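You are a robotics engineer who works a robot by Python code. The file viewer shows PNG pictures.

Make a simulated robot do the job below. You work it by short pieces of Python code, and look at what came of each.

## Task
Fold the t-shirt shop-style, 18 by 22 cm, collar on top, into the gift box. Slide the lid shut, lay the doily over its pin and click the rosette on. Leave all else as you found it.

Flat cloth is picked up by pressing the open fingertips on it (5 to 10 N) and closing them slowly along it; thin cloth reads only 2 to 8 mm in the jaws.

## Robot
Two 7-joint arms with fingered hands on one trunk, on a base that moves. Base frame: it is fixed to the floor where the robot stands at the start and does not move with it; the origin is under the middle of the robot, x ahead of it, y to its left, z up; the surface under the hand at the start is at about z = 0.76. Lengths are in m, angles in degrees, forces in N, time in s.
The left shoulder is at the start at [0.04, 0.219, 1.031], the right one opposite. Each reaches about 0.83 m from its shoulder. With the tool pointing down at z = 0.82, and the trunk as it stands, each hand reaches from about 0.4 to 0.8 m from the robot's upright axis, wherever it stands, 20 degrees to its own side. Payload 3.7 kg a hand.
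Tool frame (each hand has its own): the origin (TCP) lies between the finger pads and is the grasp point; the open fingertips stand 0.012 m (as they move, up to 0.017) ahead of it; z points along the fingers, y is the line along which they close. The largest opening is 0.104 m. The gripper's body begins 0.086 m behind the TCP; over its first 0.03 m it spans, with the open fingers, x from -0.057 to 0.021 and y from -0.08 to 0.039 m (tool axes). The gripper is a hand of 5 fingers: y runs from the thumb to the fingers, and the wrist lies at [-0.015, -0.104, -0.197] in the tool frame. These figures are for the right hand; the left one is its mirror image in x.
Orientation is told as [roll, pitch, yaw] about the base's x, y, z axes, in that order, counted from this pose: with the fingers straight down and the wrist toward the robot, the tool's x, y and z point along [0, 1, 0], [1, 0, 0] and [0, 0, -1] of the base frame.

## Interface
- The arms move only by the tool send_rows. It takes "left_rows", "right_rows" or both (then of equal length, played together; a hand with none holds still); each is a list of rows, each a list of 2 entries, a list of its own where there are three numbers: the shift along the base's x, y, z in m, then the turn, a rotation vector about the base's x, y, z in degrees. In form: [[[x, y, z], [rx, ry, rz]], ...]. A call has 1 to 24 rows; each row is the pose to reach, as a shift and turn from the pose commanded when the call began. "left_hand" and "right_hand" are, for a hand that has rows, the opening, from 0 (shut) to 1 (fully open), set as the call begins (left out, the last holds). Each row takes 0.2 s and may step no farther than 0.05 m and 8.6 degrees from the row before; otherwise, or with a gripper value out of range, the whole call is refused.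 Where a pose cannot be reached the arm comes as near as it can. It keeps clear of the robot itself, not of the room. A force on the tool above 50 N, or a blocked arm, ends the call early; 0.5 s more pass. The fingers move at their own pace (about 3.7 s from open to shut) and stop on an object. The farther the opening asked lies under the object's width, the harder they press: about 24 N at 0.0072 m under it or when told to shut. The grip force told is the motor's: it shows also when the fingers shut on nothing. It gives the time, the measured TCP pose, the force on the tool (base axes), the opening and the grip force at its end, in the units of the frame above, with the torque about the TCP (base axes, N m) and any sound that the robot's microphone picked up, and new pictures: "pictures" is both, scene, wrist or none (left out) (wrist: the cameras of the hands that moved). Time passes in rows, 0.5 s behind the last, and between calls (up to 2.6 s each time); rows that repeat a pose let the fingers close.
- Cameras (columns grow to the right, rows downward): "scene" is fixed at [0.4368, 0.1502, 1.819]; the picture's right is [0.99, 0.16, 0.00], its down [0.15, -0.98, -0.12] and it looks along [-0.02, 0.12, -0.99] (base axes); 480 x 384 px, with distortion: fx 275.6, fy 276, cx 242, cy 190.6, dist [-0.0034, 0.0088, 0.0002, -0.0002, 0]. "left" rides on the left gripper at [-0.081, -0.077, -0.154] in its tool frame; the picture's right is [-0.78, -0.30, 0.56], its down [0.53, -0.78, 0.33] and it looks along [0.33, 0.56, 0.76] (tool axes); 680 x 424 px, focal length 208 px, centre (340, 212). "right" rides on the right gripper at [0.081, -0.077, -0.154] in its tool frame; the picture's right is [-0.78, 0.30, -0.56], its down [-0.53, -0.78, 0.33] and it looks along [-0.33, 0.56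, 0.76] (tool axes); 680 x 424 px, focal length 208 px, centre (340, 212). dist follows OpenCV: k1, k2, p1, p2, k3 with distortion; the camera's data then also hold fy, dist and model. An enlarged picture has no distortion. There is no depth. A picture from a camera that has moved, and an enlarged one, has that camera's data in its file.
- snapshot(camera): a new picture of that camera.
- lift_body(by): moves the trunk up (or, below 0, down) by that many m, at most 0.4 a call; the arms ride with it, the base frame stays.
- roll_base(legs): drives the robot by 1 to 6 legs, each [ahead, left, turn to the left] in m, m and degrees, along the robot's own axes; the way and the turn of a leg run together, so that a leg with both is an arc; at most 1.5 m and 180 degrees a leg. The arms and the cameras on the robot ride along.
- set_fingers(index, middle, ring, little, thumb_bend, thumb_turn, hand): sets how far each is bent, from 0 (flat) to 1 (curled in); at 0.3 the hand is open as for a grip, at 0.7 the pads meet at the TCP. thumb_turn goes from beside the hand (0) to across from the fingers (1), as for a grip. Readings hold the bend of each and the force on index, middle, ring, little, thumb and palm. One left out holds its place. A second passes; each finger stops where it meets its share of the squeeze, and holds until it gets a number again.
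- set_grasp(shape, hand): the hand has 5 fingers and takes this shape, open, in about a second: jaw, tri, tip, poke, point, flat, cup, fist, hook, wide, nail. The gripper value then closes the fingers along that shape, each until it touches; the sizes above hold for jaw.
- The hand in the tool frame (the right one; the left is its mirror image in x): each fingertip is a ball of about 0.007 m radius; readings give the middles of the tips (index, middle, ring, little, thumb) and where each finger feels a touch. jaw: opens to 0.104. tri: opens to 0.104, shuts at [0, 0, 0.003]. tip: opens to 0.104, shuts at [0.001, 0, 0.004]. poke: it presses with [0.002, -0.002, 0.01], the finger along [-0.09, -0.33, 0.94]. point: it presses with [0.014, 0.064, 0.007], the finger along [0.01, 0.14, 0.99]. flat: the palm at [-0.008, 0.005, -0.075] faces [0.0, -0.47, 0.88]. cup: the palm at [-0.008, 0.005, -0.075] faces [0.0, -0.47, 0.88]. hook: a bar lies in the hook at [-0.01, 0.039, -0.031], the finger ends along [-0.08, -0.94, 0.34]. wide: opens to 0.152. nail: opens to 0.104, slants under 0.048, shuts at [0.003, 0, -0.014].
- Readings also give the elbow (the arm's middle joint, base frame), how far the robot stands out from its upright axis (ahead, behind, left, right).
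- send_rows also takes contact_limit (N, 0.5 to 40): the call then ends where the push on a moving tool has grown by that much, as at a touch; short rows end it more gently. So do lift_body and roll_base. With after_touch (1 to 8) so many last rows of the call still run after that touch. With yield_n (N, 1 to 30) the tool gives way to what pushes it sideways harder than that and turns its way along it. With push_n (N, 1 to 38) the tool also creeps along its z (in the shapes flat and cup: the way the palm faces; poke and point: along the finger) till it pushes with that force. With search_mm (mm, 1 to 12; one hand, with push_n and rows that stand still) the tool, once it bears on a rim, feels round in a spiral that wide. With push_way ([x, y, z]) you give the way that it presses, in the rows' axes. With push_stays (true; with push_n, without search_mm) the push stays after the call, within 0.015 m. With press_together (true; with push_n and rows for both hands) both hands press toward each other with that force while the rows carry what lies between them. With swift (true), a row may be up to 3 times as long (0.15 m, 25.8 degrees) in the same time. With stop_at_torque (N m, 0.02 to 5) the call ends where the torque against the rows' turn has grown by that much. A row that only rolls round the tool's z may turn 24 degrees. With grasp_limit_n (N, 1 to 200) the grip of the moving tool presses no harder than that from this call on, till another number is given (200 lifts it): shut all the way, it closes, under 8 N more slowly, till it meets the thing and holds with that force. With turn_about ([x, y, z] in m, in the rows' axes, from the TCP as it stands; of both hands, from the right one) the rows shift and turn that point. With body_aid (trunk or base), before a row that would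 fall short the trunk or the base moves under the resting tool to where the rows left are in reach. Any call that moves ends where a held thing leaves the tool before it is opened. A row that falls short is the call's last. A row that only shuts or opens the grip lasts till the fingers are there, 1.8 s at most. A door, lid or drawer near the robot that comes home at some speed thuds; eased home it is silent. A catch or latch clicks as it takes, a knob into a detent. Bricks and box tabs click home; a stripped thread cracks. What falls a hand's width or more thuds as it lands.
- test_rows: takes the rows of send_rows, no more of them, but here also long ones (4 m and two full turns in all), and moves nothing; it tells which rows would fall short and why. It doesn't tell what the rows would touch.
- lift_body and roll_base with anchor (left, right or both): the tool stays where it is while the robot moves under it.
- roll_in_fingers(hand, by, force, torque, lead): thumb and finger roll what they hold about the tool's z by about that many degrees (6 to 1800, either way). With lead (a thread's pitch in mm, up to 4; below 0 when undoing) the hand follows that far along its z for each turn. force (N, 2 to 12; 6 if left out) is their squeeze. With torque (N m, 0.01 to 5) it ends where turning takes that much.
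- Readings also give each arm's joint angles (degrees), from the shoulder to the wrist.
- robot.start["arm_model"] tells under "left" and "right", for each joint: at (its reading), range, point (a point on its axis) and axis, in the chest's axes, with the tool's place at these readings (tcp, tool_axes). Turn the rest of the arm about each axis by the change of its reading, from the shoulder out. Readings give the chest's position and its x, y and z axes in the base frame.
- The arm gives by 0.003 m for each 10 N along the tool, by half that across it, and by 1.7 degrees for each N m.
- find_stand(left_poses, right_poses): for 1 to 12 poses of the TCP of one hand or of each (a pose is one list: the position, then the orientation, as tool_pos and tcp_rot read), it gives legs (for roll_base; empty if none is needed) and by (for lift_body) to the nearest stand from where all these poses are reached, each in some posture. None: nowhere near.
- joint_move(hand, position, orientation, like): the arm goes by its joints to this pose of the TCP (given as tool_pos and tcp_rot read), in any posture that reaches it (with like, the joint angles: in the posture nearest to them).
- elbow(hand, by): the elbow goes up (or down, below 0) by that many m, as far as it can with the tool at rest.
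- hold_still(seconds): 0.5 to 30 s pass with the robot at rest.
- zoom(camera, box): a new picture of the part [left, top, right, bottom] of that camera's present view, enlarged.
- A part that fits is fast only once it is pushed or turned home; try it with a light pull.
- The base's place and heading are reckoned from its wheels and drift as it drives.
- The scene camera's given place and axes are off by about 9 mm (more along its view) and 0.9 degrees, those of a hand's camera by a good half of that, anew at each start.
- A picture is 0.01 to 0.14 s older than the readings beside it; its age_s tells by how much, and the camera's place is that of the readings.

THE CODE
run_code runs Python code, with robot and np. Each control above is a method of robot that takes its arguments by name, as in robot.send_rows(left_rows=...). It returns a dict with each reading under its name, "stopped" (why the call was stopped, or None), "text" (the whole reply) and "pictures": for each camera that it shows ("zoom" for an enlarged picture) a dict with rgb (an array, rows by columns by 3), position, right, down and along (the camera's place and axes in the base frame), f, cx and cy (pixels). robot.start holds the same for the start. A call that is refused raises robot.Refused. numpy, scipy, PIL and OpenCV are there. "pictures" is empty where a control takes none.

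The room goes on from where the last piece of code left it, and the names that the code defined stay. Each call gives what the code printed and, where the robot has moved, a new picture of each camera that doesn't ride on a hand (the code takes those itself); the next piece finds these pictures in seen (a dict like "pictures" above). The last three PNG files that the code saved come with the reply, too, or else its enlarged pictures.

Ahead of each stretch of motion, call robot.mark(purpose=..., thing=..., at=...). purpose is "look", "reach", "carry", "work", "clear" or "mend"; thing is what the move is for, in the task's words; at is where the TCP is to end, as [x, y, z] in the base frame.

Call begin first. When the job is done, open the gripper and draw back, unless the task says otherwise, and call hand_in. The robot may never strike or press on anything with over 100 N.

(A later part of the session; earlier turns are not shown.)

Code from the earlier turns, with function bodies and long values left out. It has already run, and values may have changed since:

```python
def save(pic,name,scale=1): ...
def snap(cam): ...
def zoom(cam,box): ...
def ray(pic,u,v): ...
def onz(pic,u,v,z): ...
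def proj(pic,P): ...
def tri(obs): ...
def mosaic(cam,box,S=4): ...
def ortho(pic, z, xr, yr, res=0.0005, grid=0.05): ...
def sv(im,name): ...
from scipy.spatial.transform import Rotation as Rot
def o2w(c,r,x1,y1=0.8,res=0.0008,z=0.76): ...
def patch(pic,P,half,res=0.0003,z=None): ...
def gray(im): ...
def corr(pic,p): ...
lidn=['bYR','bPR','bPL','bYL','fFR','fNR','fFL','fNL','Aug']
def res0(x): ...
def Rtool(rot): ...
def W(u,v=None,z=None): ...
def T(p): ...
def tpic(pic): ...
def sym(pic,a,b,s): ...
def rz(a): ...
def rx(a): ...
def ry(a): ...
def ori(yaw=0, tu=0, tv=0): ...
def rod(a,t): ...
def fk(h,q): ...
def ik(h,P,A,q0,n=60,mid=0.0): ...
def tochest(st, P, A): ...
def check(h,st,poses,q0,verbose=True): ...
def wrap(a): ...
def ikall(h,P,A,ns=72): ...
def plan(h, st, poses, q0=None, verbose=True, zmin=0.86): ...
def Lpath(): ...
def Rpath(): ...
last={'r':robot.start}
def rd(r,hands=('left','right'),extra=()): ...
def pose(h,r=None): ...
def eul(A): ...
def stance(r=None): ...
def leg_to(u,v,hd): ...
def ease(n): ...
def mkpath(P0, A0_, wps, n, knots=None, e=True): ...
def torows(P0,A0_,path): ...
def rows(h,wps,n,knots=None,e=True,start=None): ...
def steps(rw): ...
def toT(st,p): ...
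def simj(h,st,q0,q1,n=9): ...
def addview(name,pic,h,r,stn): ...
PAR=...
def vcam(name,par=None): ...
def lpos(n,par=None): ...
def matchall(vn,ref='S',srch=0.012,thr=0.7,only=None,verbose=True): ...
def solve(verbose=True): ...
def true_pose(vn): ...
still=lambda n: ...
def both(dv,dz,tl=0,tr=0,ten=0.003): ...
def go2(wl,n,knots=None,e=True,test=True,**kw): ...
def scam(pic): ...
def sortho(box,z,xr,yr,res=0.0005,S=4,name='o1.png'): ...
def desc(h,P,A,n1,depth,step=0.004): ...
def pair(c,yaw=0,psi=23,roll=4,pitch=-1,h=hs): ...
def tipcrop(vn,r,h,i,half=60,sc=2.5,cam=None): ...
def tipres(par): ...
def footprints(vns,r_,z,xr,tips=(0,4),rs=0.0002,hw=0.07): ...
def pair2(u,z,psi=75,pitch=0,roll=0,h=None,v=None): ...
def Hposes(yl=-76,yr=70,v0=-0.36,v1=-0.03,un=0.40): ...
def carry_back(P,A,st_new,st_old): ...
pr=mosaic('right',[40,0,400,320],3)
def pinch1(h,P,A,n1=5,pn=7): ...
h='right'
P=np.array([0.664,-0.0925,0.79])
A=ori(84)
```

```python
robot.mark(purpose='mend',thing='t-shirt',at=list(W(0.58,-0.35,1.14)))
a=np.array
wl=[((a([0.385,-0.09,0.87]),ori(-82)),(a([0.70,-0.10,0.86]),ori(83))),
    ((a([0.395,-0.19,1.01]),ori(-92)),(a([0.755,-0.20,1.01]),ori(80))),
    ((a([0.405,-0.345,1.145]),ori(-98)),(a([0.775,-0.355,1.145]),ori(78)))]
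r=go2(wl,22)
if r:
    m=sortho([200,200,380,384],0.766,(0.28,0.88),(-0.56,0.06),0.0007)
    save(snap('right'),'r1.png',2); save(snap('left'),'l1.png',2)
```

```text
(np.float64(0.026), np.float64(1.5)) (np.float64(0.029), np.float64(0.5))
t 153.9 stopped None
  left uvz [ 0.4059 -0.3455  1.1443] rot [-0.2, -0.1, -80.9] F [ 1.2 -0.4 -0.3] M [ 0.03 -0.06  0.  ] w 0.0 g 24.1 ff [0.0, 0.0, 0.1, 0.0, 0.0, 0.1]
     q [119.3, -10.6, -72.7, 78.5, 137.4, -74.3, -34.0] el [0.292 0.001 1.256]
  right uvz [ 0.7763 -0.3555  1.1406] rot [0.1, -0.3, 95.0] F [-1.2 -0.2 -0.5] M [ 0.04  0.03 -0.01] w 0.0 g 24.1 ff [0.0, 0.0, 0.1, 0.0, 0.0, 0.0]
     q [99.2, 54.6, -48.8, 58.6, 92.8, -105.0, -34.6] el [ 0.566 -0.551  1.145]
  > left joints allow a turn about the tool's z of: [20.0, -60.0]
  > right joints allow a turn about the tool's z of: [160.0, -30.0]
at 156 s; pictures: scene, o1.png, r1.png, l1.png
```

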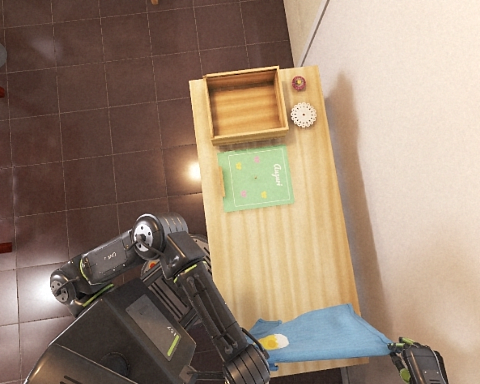

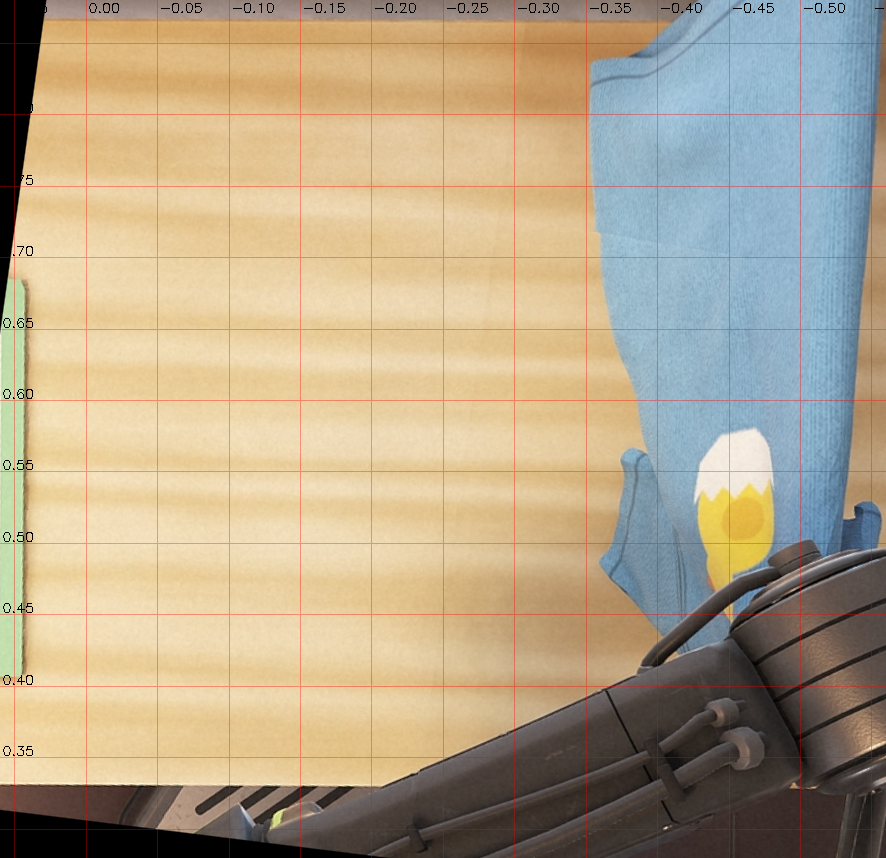

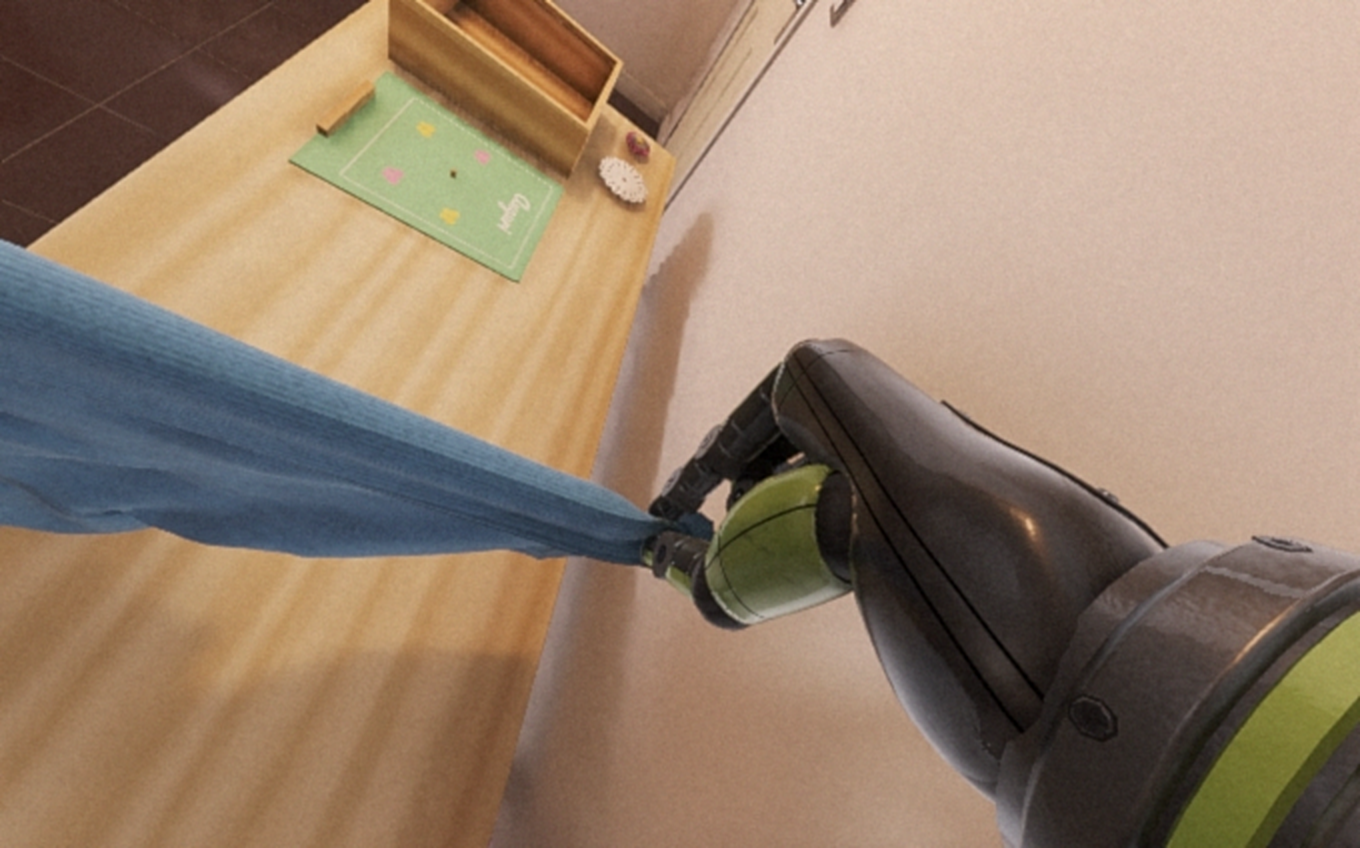

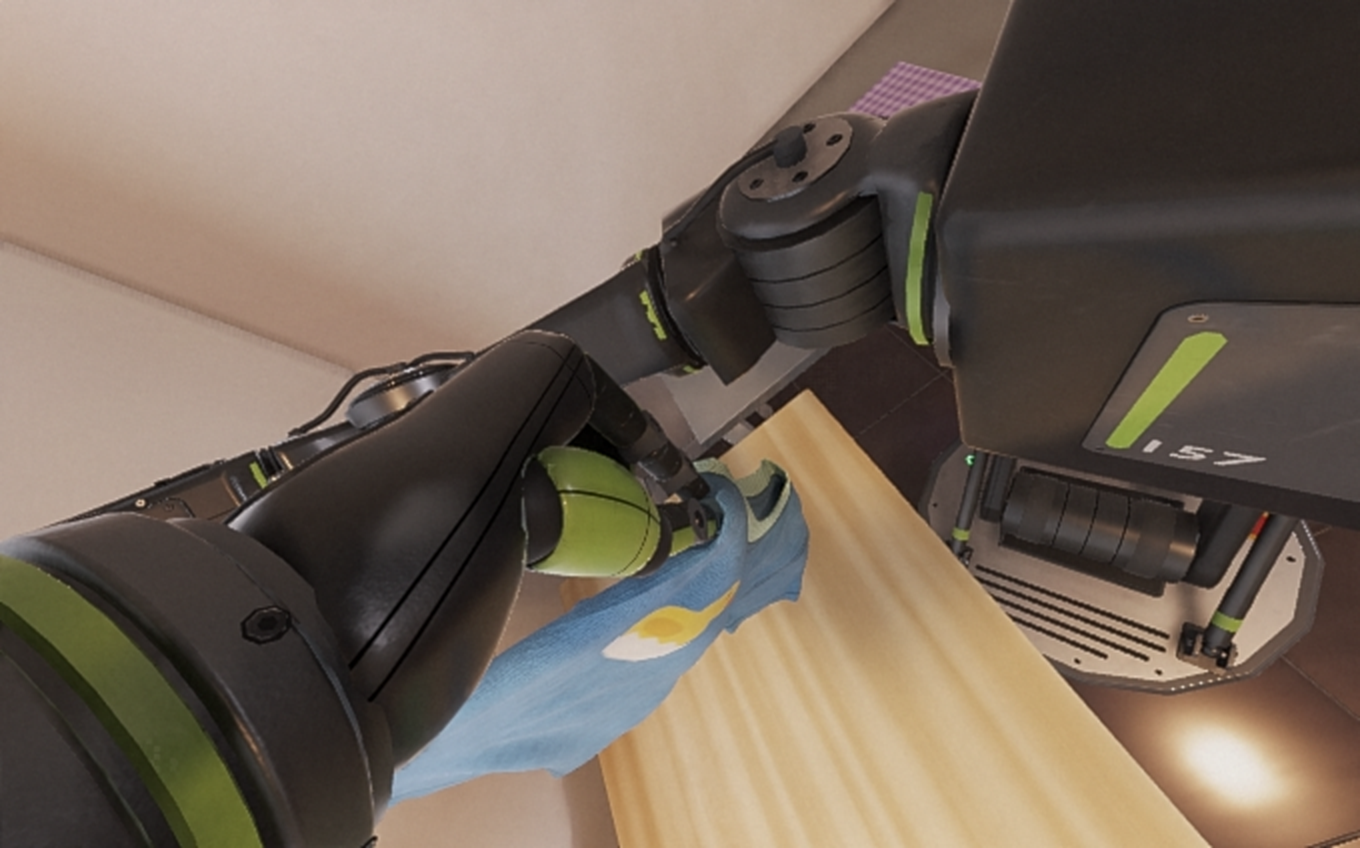

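```python
save(mosaic('scene',[225,288,420,384],5),'s1.png',1)
save(mosaic('left',[270,205,430,345],6),'l2.png',1)
save(mosaic('right',[0,100,340,300],2),'r2.png',1)
```

```text
at 156 s; pictures: s1.png, l2.png, r2.png
```

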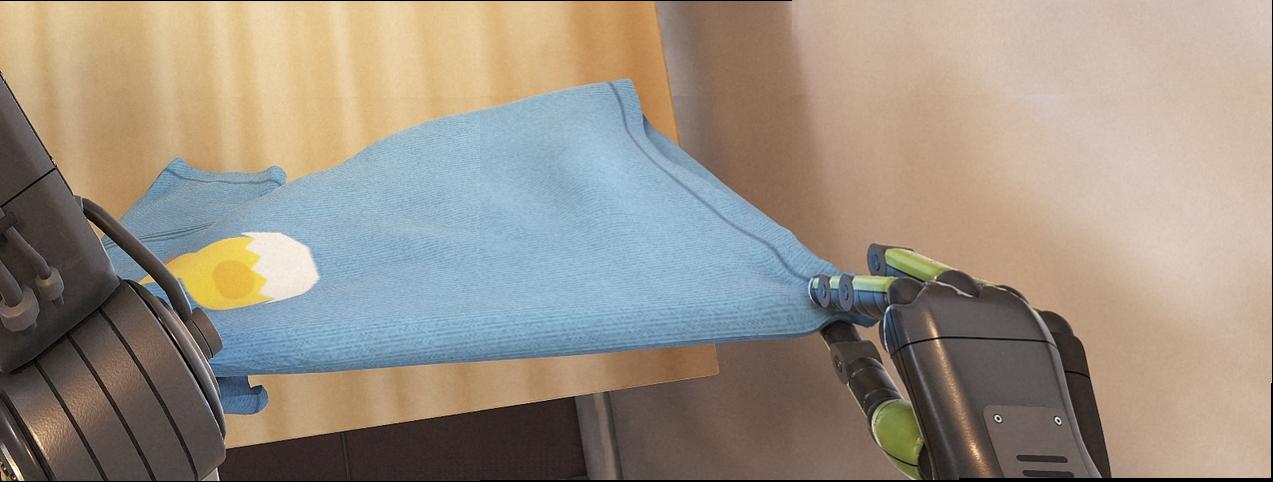

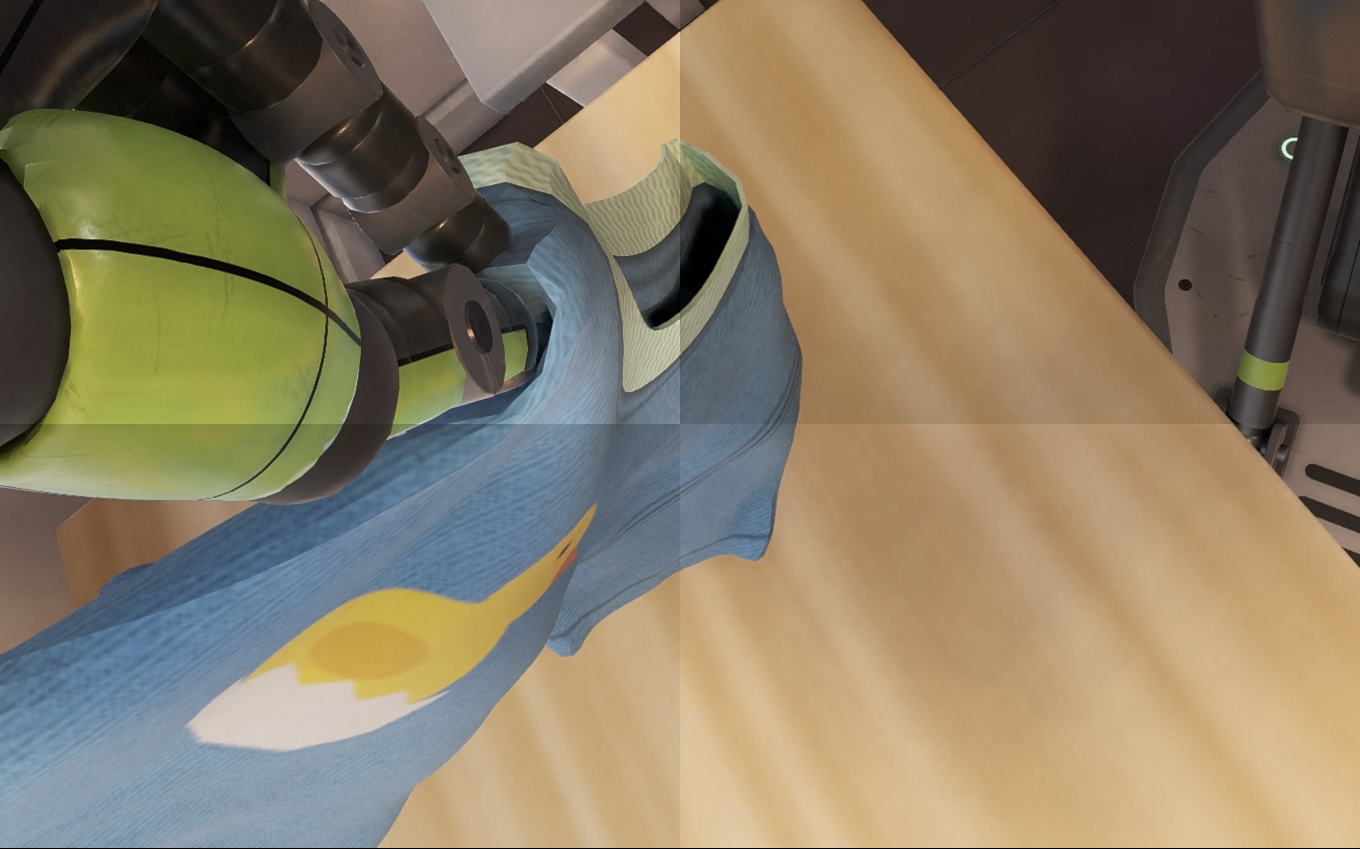

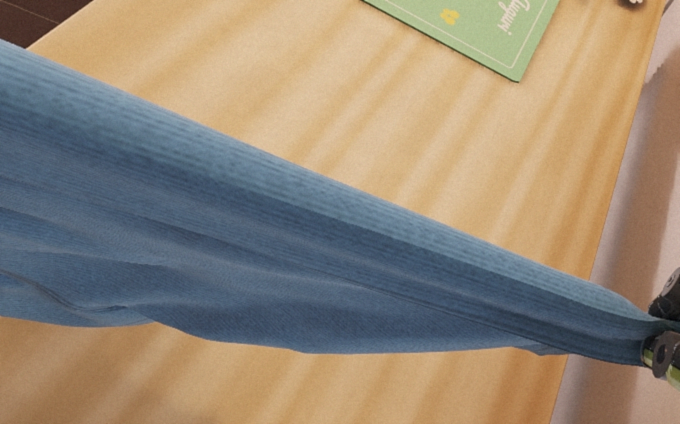

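```python
qL=np.array(last['r']['left_joint angles']); qR=np.array(last['r']['right_joint angles'])
wl=[((a([0.405,-0.335,1.105]),ori(-97)),(a([0.775,-0.345,1.105]),ori(78))),
    ((a([0.405,-0.18,0.955]),ori(-92,-10,5)),(a([0.775,-0.19,0.955]),ori(78,0,3))),
    ((a([0.403,-0.06,0.835]),ori(-90,-22,14)),(a([0.777,-0.07,0.835]),ori(78,-5,8))),
    ((a([0.402,-0.012,0.786]),ori(-90,-30,20)),(a([0.778,-0.025,0.782]),ori(78,-8,12)))]
plan('left',stance(),[w[0] for w in wl],qL); plan('right',stance(),[w[1] for w in wl],qR)
lr=rows('left',[w[0] for w in wl],24); rr=rows('right',[w[1] for w in wl],24); print(steps(lr),steps(rr))
print(robot.test_rows(left_rows=lr,right_rows=rr)['text'])
print(np.round([T(x[0]) for x in lr],3))
```

```text
l [ 0.405 -0.335  1.105] [112  -8 -73  86 130 -72 -31] mg 14 el [0.31 0.02 1.22] wr_ch [ 0.29 -0.13  0.2 ]
l [ 0.405 -0.18   0.955] [ 87  24 -79 115 109 -61 -41] mg 28 el [0.22 0.17 1.09] wr_ch [0.35 0.04 0.04]
l [ 0.403 -0.06   0.835] [ 60  48 -74 113 111 -52 -81] mg 31 el [0.08 0.21 0.99] wr_ch [ 0.39  0.19 -0.11]
l [ 0.402 -0.012  0.786] [  46   52  -66  103  123  -51 -108] mg 40 el [0.03 0.2  0.96] wr_ch [ 0.4   0.25 -0.18]
r [ 0.775 -0.345  1.105] [108  61 -77  65 109 -90 -35] mg 24 el [ 0.55 -0.59  1.16] wr_ch [ 0.45 -0.49  0.2 ]
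r [ 0.775 -0.19   0.955] [ 92  48 -82  69 101 -68 -25] mg 46 el [ 0.58 -0.51  1.11] wr_ch [ 0.54 -0.36  0.06]
r [ 0.777 -0.07   0.835] [ 82  25 -85  50  89 -56 -24] mg 47 el [ 0.58 -0.38  1.06] wr_ch [ 0.61 -0.23 -0.06]
r [ 0.778 -0.025  0.782] [ 79   8 -87  25  90 -53 -33] mg 23 el [ 0.55 -0.3   1.04] wr_ch [ 0.63 -0.18 -0.11]
(np.float64(0.027), np.float64(2.4)) (np.float64(0.027), np.float64(1.2))
every row is in reach
left fingertips at the last pose, as now bent (base frame): [[0.39, 0.101, 0.784], [0.36, 0.12, 0.838], [0.369, 0.129, 0.85], [0.374, 0.136, 0.86], [0.388, 0.114, 0.781]]
right fingertips at the last pose, as now bent (base frame): [[0.749, 0.199, 0.78], [0.748, 0.211, 0.84], [0.763, 0.212, 0.85], [0.774, 0.212, 0.858], [0.754, 0.186, 0.783]]
[[-0.     0.002 -0.012]
 [-0.001  0.006 -0.026]
 [-0.001  0.011 -0.04 ]
 [-0.001  0.018 -0.055]
 [-0.001  0.029 -0.07 ]
 [-0.001  0.042 -0.085]
 [-0.001  0.058 -0.101]
 [-0.001  0.077 -0.117]
 [-0.001  0.097 -0.133]
 [-0.001  0.118 -0.149]
 [-0.001  0.139 -0.166]
 [-0.001  0.159 -0.183]
 [-0.001  0.177 -0.201]
 [-0.001  0.196 -0.219]
 [-0.001  0.213 -0.237]
 [-0.002  0.231 -0.254]
 [-0.002  0.247 -0.271]
 [-0.002  0.263 -0.287]
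 [-0.003  0.278 -0.302]
 [-0.003  0.292 -0.316]
 [-0.003  0.305 -0.329]
 [-0.004  0.316 -0.34 ]
 [-0.004  0.325 -0.35 ]
 [-0.004  0.334 -0.358]]
at 156 s; pictures: scene
```

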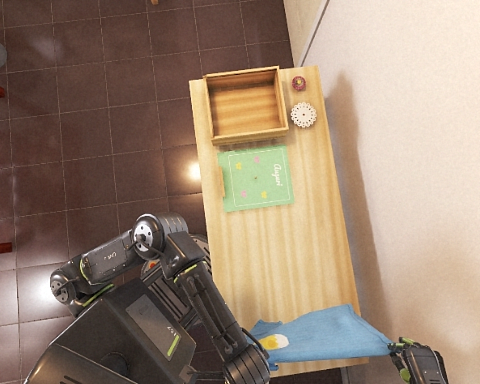

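```python
def lerp_pose(p,q,t):
    R=Rot.from_matrix(np.stack([p[1],q[1]])); from scipy.spatial.transform import Slerp
    return (p[0]+(q[0]-p[0])*t, Slerp([0,1],R)(t).as_matrix())
Ls=pose('left'); Rs=pose('right')
L1=(a([0.407,-0.366,1.117]),ori(-97)); R1=(a([0.776,-0.378,1.113]),ori(78))
L2=(a([0.402,-0.012,0.787]),ori(-90,-28,20)); R2=(a([0.778,-0.027,0.783]),ori(78,-8,12))
ts=np.r_[0.015,0.045,0.085,np.linspace(0.135,0.93,15),0.97,0.992,1.0]
pl=[lerp_pose(Ls,L1,t) for t in (0.35,0.75,1)]+[lerp_pose(L1,L2,t) for t in ts]
pr_=[lerp_pose(Rs,R1,t) for t in (0.35,0.75,1)]+[lerp_pose(R1,R2,t) for t in ts]
lr=torows(*Ls,pl); rr=torows(*Rs,pr_); print(len(lr),steps(lr),steps(rr))
t=robot.test_rows(left_rows=lr,right_rows=rr)['text']; print(t[:200])
if 'every row is in reach' in t:
    robot.mark(purpose='mend',thing='t-shirt',at=list(W(0.59,-0.02,0.785)))
    r=rd(robot.send_rows(left_rows=lr,right_rows=rr))
    m=sortho([200,170,380,362],0.766,(0.28,0.88),(-0.45,0.10),0.0005)
    save(snap('right'),'r1.png',2); save(snap('left'),'l1.png',2)
```

```text
24 (np.float64(0.027), np.float64(2.0)) (np.float64(0.027), np.float64(0.8))
every row is in reach
left fingertips at the last pose, as now bent (base frame): [[0.39, 0.101, 0.785], [0.362, 0.121, 0.84], [0.371, 0.13, 0.851], [0.377, 0.137, 0.861], [0.388, 0.114, 0.782]]
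right
t 161.6 stopped None
  left uvz [ 0.401  -0.0105  0.7869] rot [28.2, -19.8, -73.1] F [ 0.2 -0.7  0.3] M [ 0.07 -0.03  0.06] w 0.0 g 24.0 ff [0.1, 0.1, 0.0, 0.1, 0.1, 0.0]
     q [60.5, 53.0, -84.8, 103.3, 133.1, -45.1, -112.1] el [0.046 0.22  1.   ]
  right uvz [ 0.7782 -0.0272  0.7835] rot [-10.7, 10.3, 94.6] F [-0.6  0.1  0.3] M [ 0.    0.   -0.02] w 0.0 g 24.2 ff [0.0, 0.0, 0.0, 0.0, 0.1, 0.0]
     q [74.4, 9.2, -65.9, 29.3, 68.8, -58.5, -32.7] el [ 0.543 -0.305  1.024]
  > left joints allow a turn about the tool's z of: [210.0, -110.0]
  > right joints allow a turn about the tool's z of: [80.0, 0.0]
at 162 s; pictures: scene, o1.png, r1.png, l1.png
```

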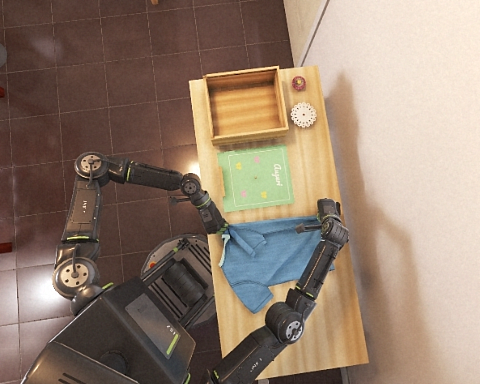

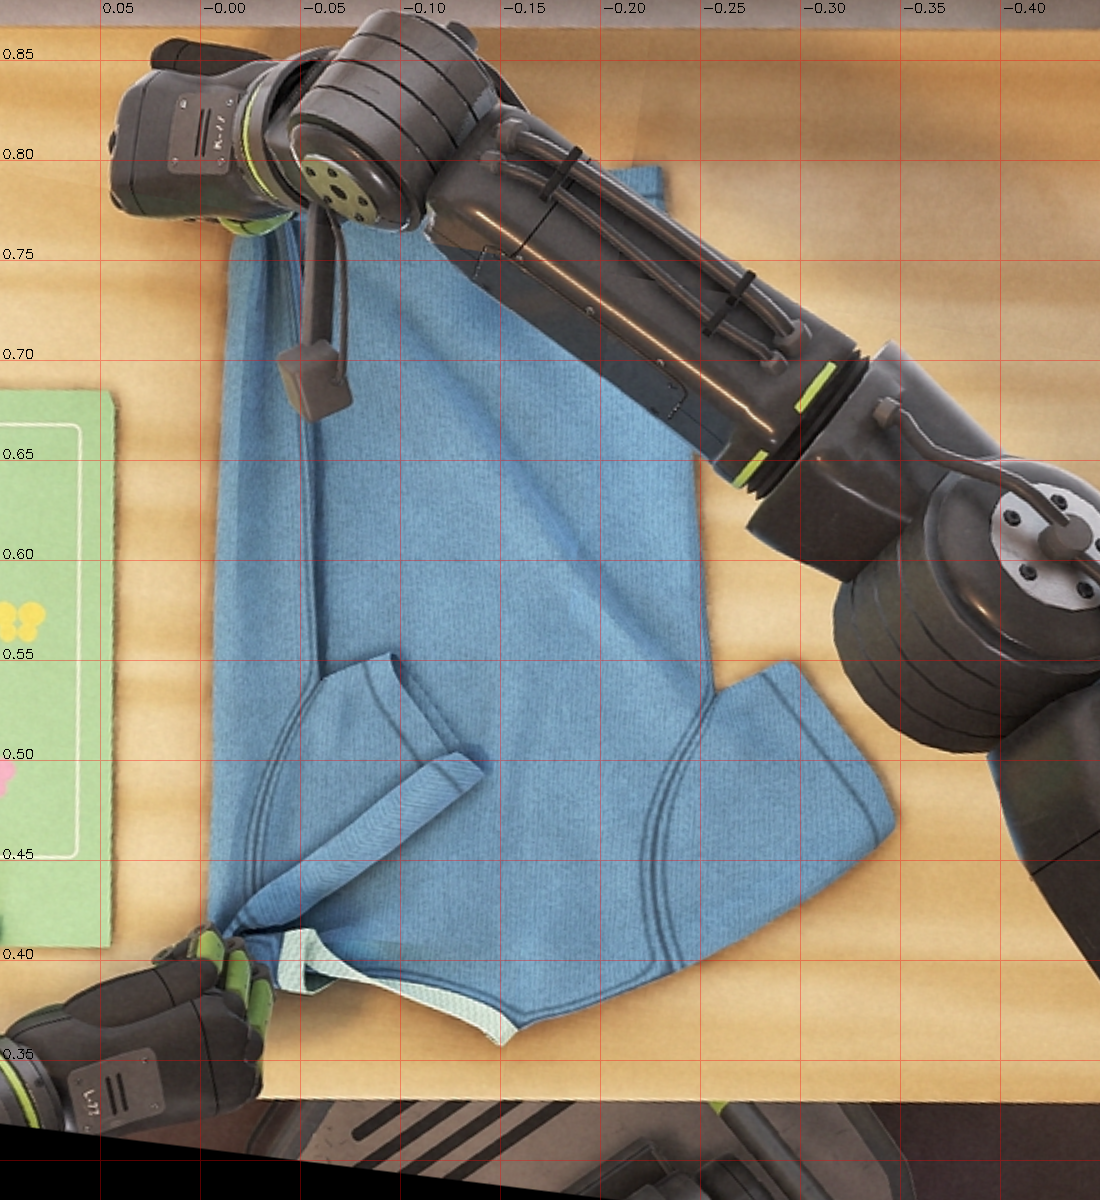

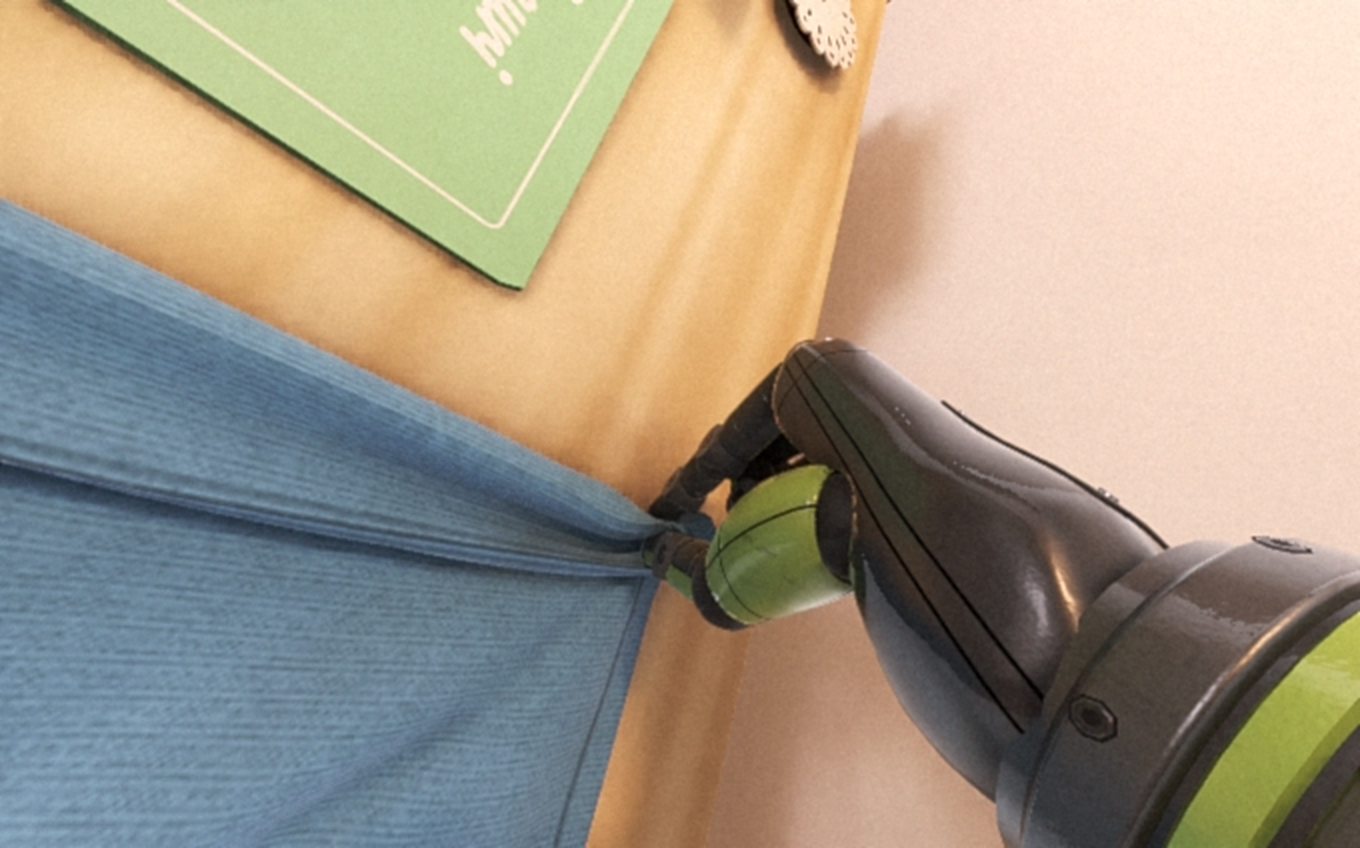

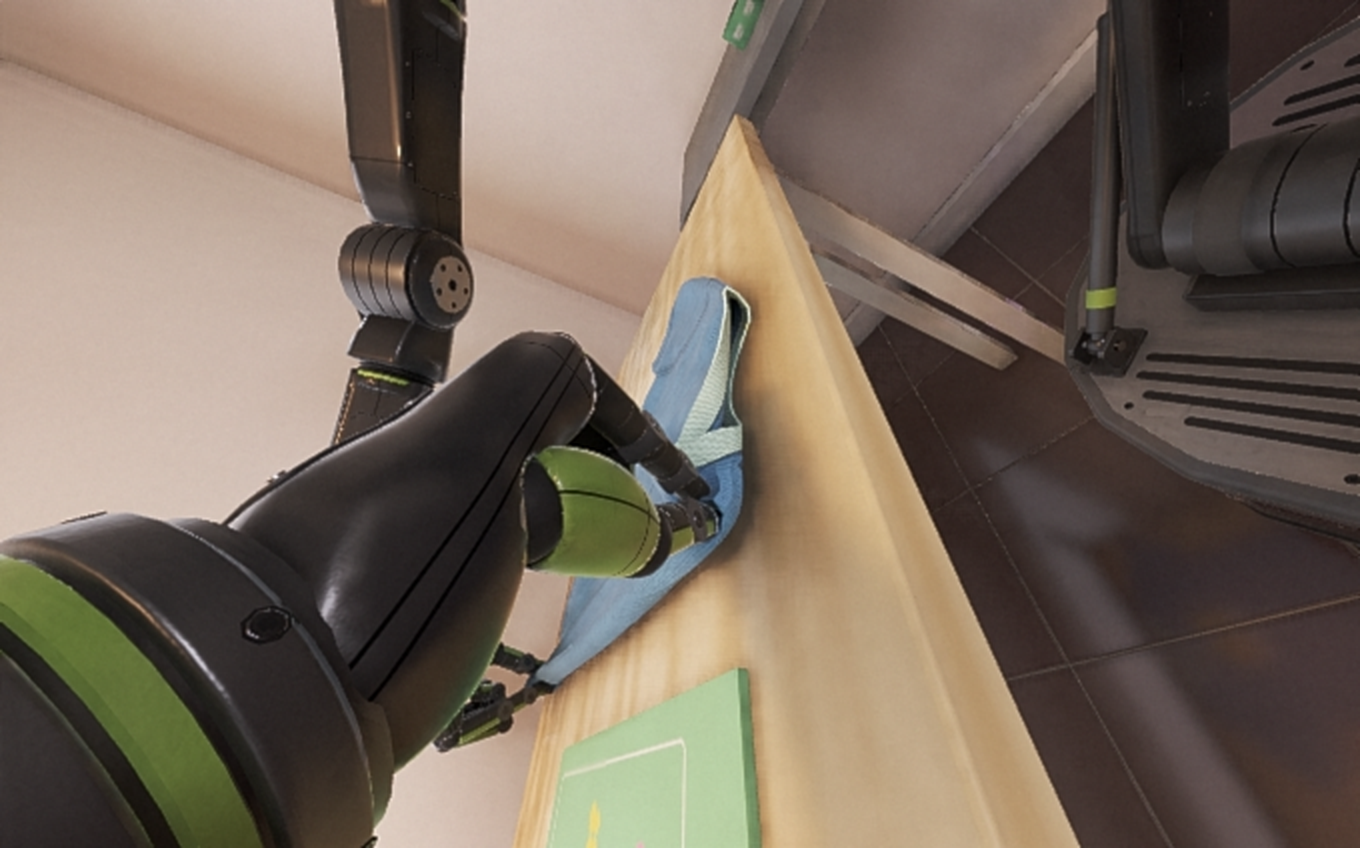

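```python
PL,AL=pose('left'); PR,AR=pose('right')
robot.mark(purpose='clear',thing='t-shirt',at=list(W(0.78,-0.23,0.85)))
lw=[(PL-0.04*AL[:,2],AL),(a([0.365,0.0,0.875]),ori(-80,-10,8))]
rw=[(PR-0.035*AR[:,2],AR),(a([0.778,-0.11,0.86]),ori(78,-3,4)),(a([0.778,-0.225,0.85]),ori(78))]
lr=still(2)+rows('left',lw,12); rr=still(2)+rows('right',rw,12); print(steps(lr),steps(rr))
t=robot.test_rows(left_rows=lr,right_rows=rr)['text']; print(t[:100])
if 'every row is in reach' in t:
    r=rd(robot.send_rows(left_rows=lr,right_rows=rr,left_hand=0.3,right_hand=0.3))
    m=sortho([200,170,380,362],0.766,(0.28,0.88),(-0.45,0.10),0.0005)
    save(snap('right'),'r1.png',2); save(snap('left'),'l1.png',2)
```

```text
(np.float64(0.013), np.float64(3.7)) (np.float64(0.031), np.float64(3.3))
every row is in reach
left fingertips at the last pose, as now bent (base frame): [[0.352, 0.101, 0.
t 166.4 stopped None
  left uvz [ 0.3654 -0.0007  0.8755] rot [8.4, -9.6, -63.2] F [-0.1 -0.4  0.1] M [ 0.06 -0.02  0.02] w 0.0322 g 0.1 ff [0.0, 0.1, 0.1, 0.0, 0.0, 0.0]
     q [84.0, 55.4, -91.7, 113.4, 123.9, -55.6, -71.7] el [0.054 0.236 1.08 ]
  right uvz [ 0.7772 -0.2244  0.8494] rot [0.3, -0.1, 95.4] F [ 0.  -0.2 -0.1] M [ 0.03 -0.01  0.01] w 0.034 g 0.0 ff [0.1, 0.0, 0.1, 0.0, 0.0, 0.0]
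     q [62.3, 50.1, -52.6, 72.0, 88.2, -66.8, -33.1] el [ 0.561 -0.534  1.012]
  > left joints allow a turn about the tool's z of: [150.0, -40.0]
  > right joints allow a turn about the tool's z of: [170.0, -50.0]
at 166 s; pictures: scene, o1.png, r1.png, l1.png
```

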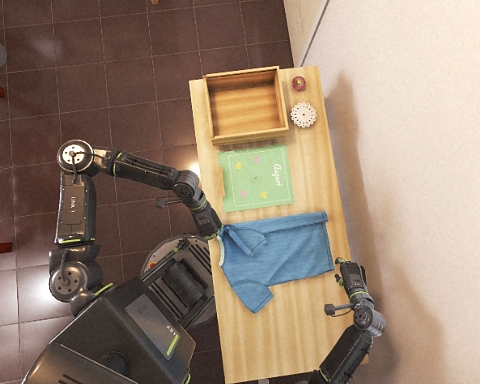

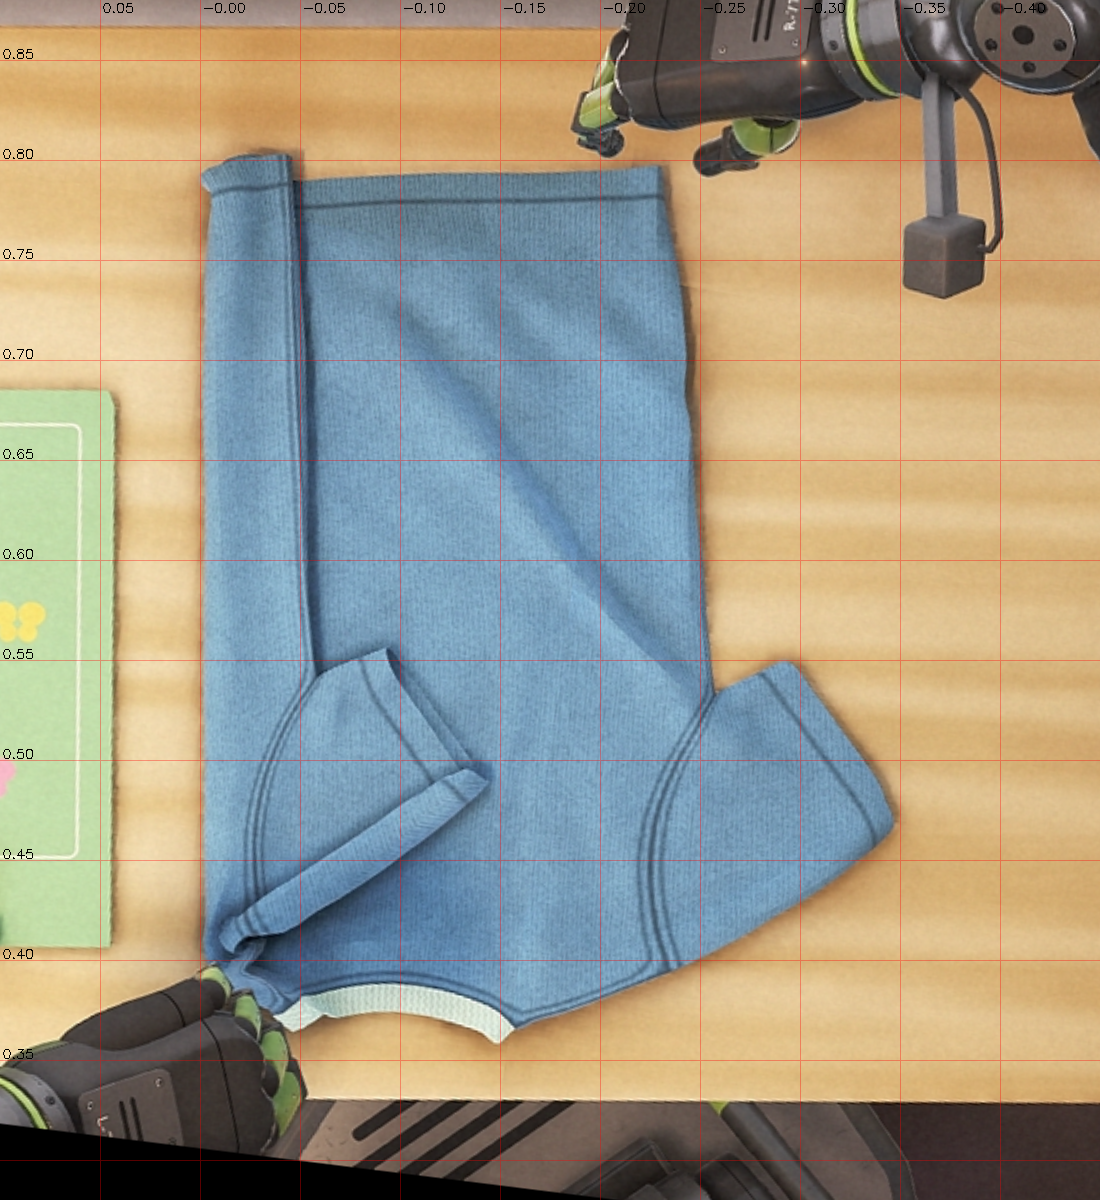

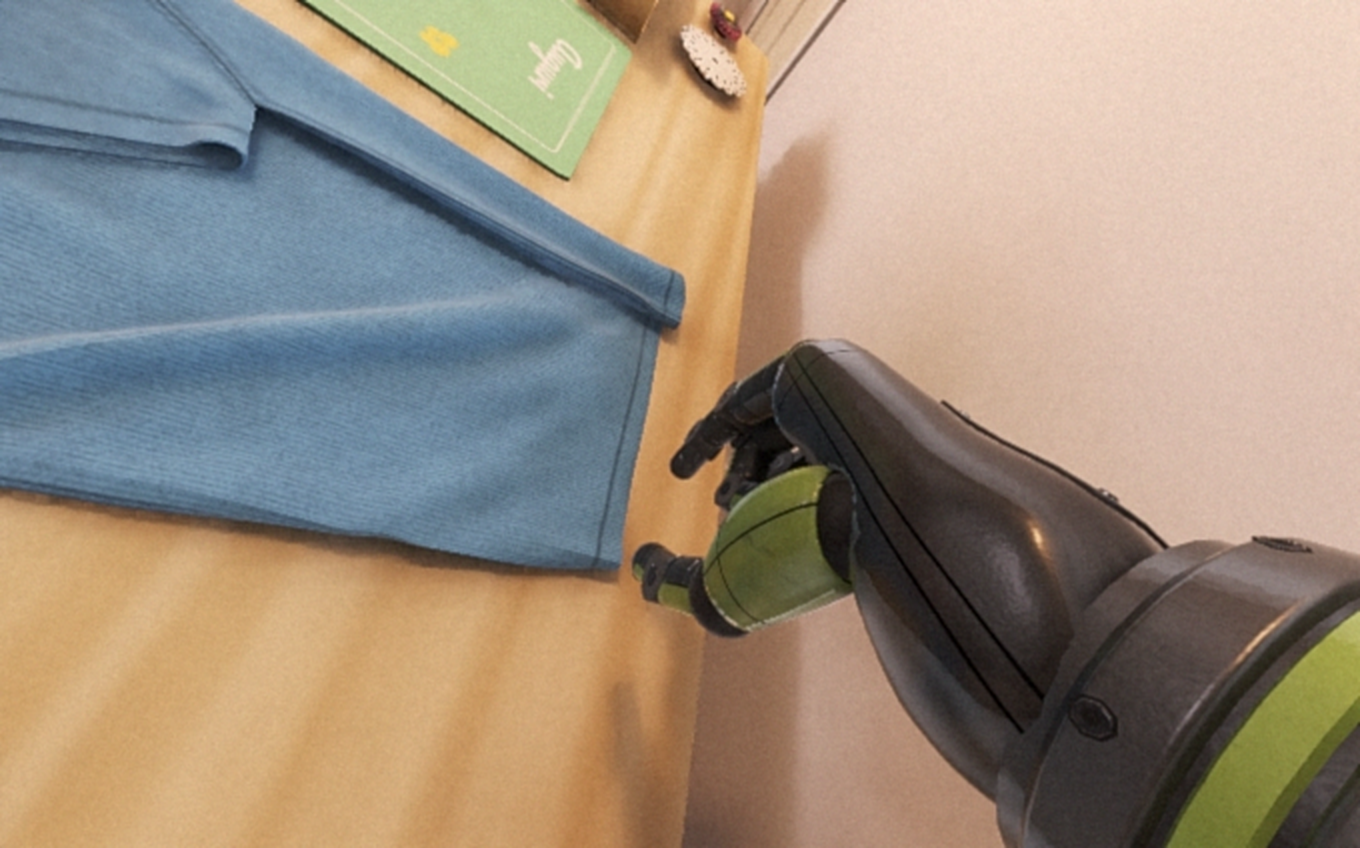

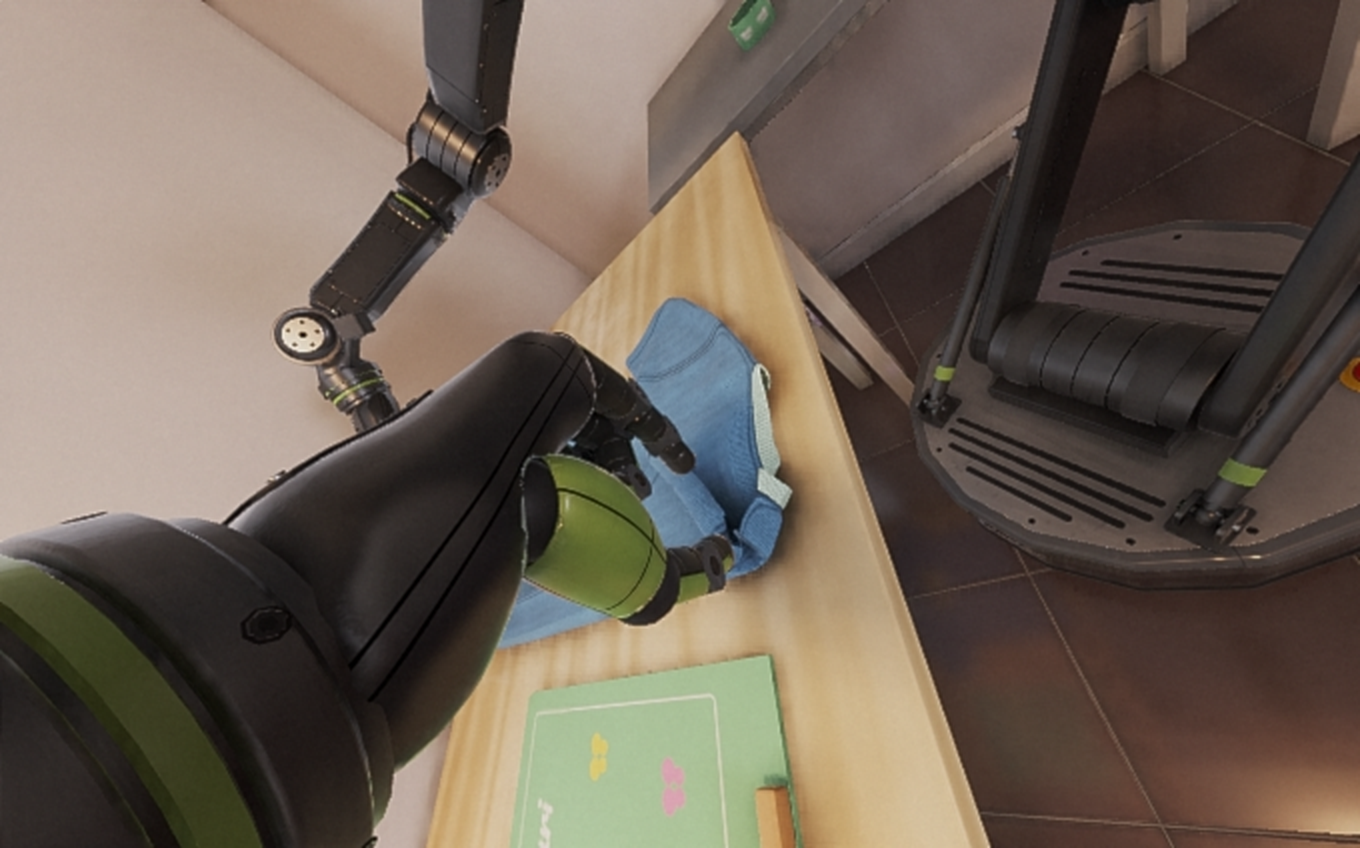

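```python
save(mosaic('right',[110,115,350,300],5),'r2.png',1)
save(mosaic('left',[310,140,410,300],6),'l2.png',1)
save(mosaic('scene',[205,212,285,276],6),'s2.png',3)
```

```text
at 166 s; pictures: r2.png, l2.png, s2.png
```

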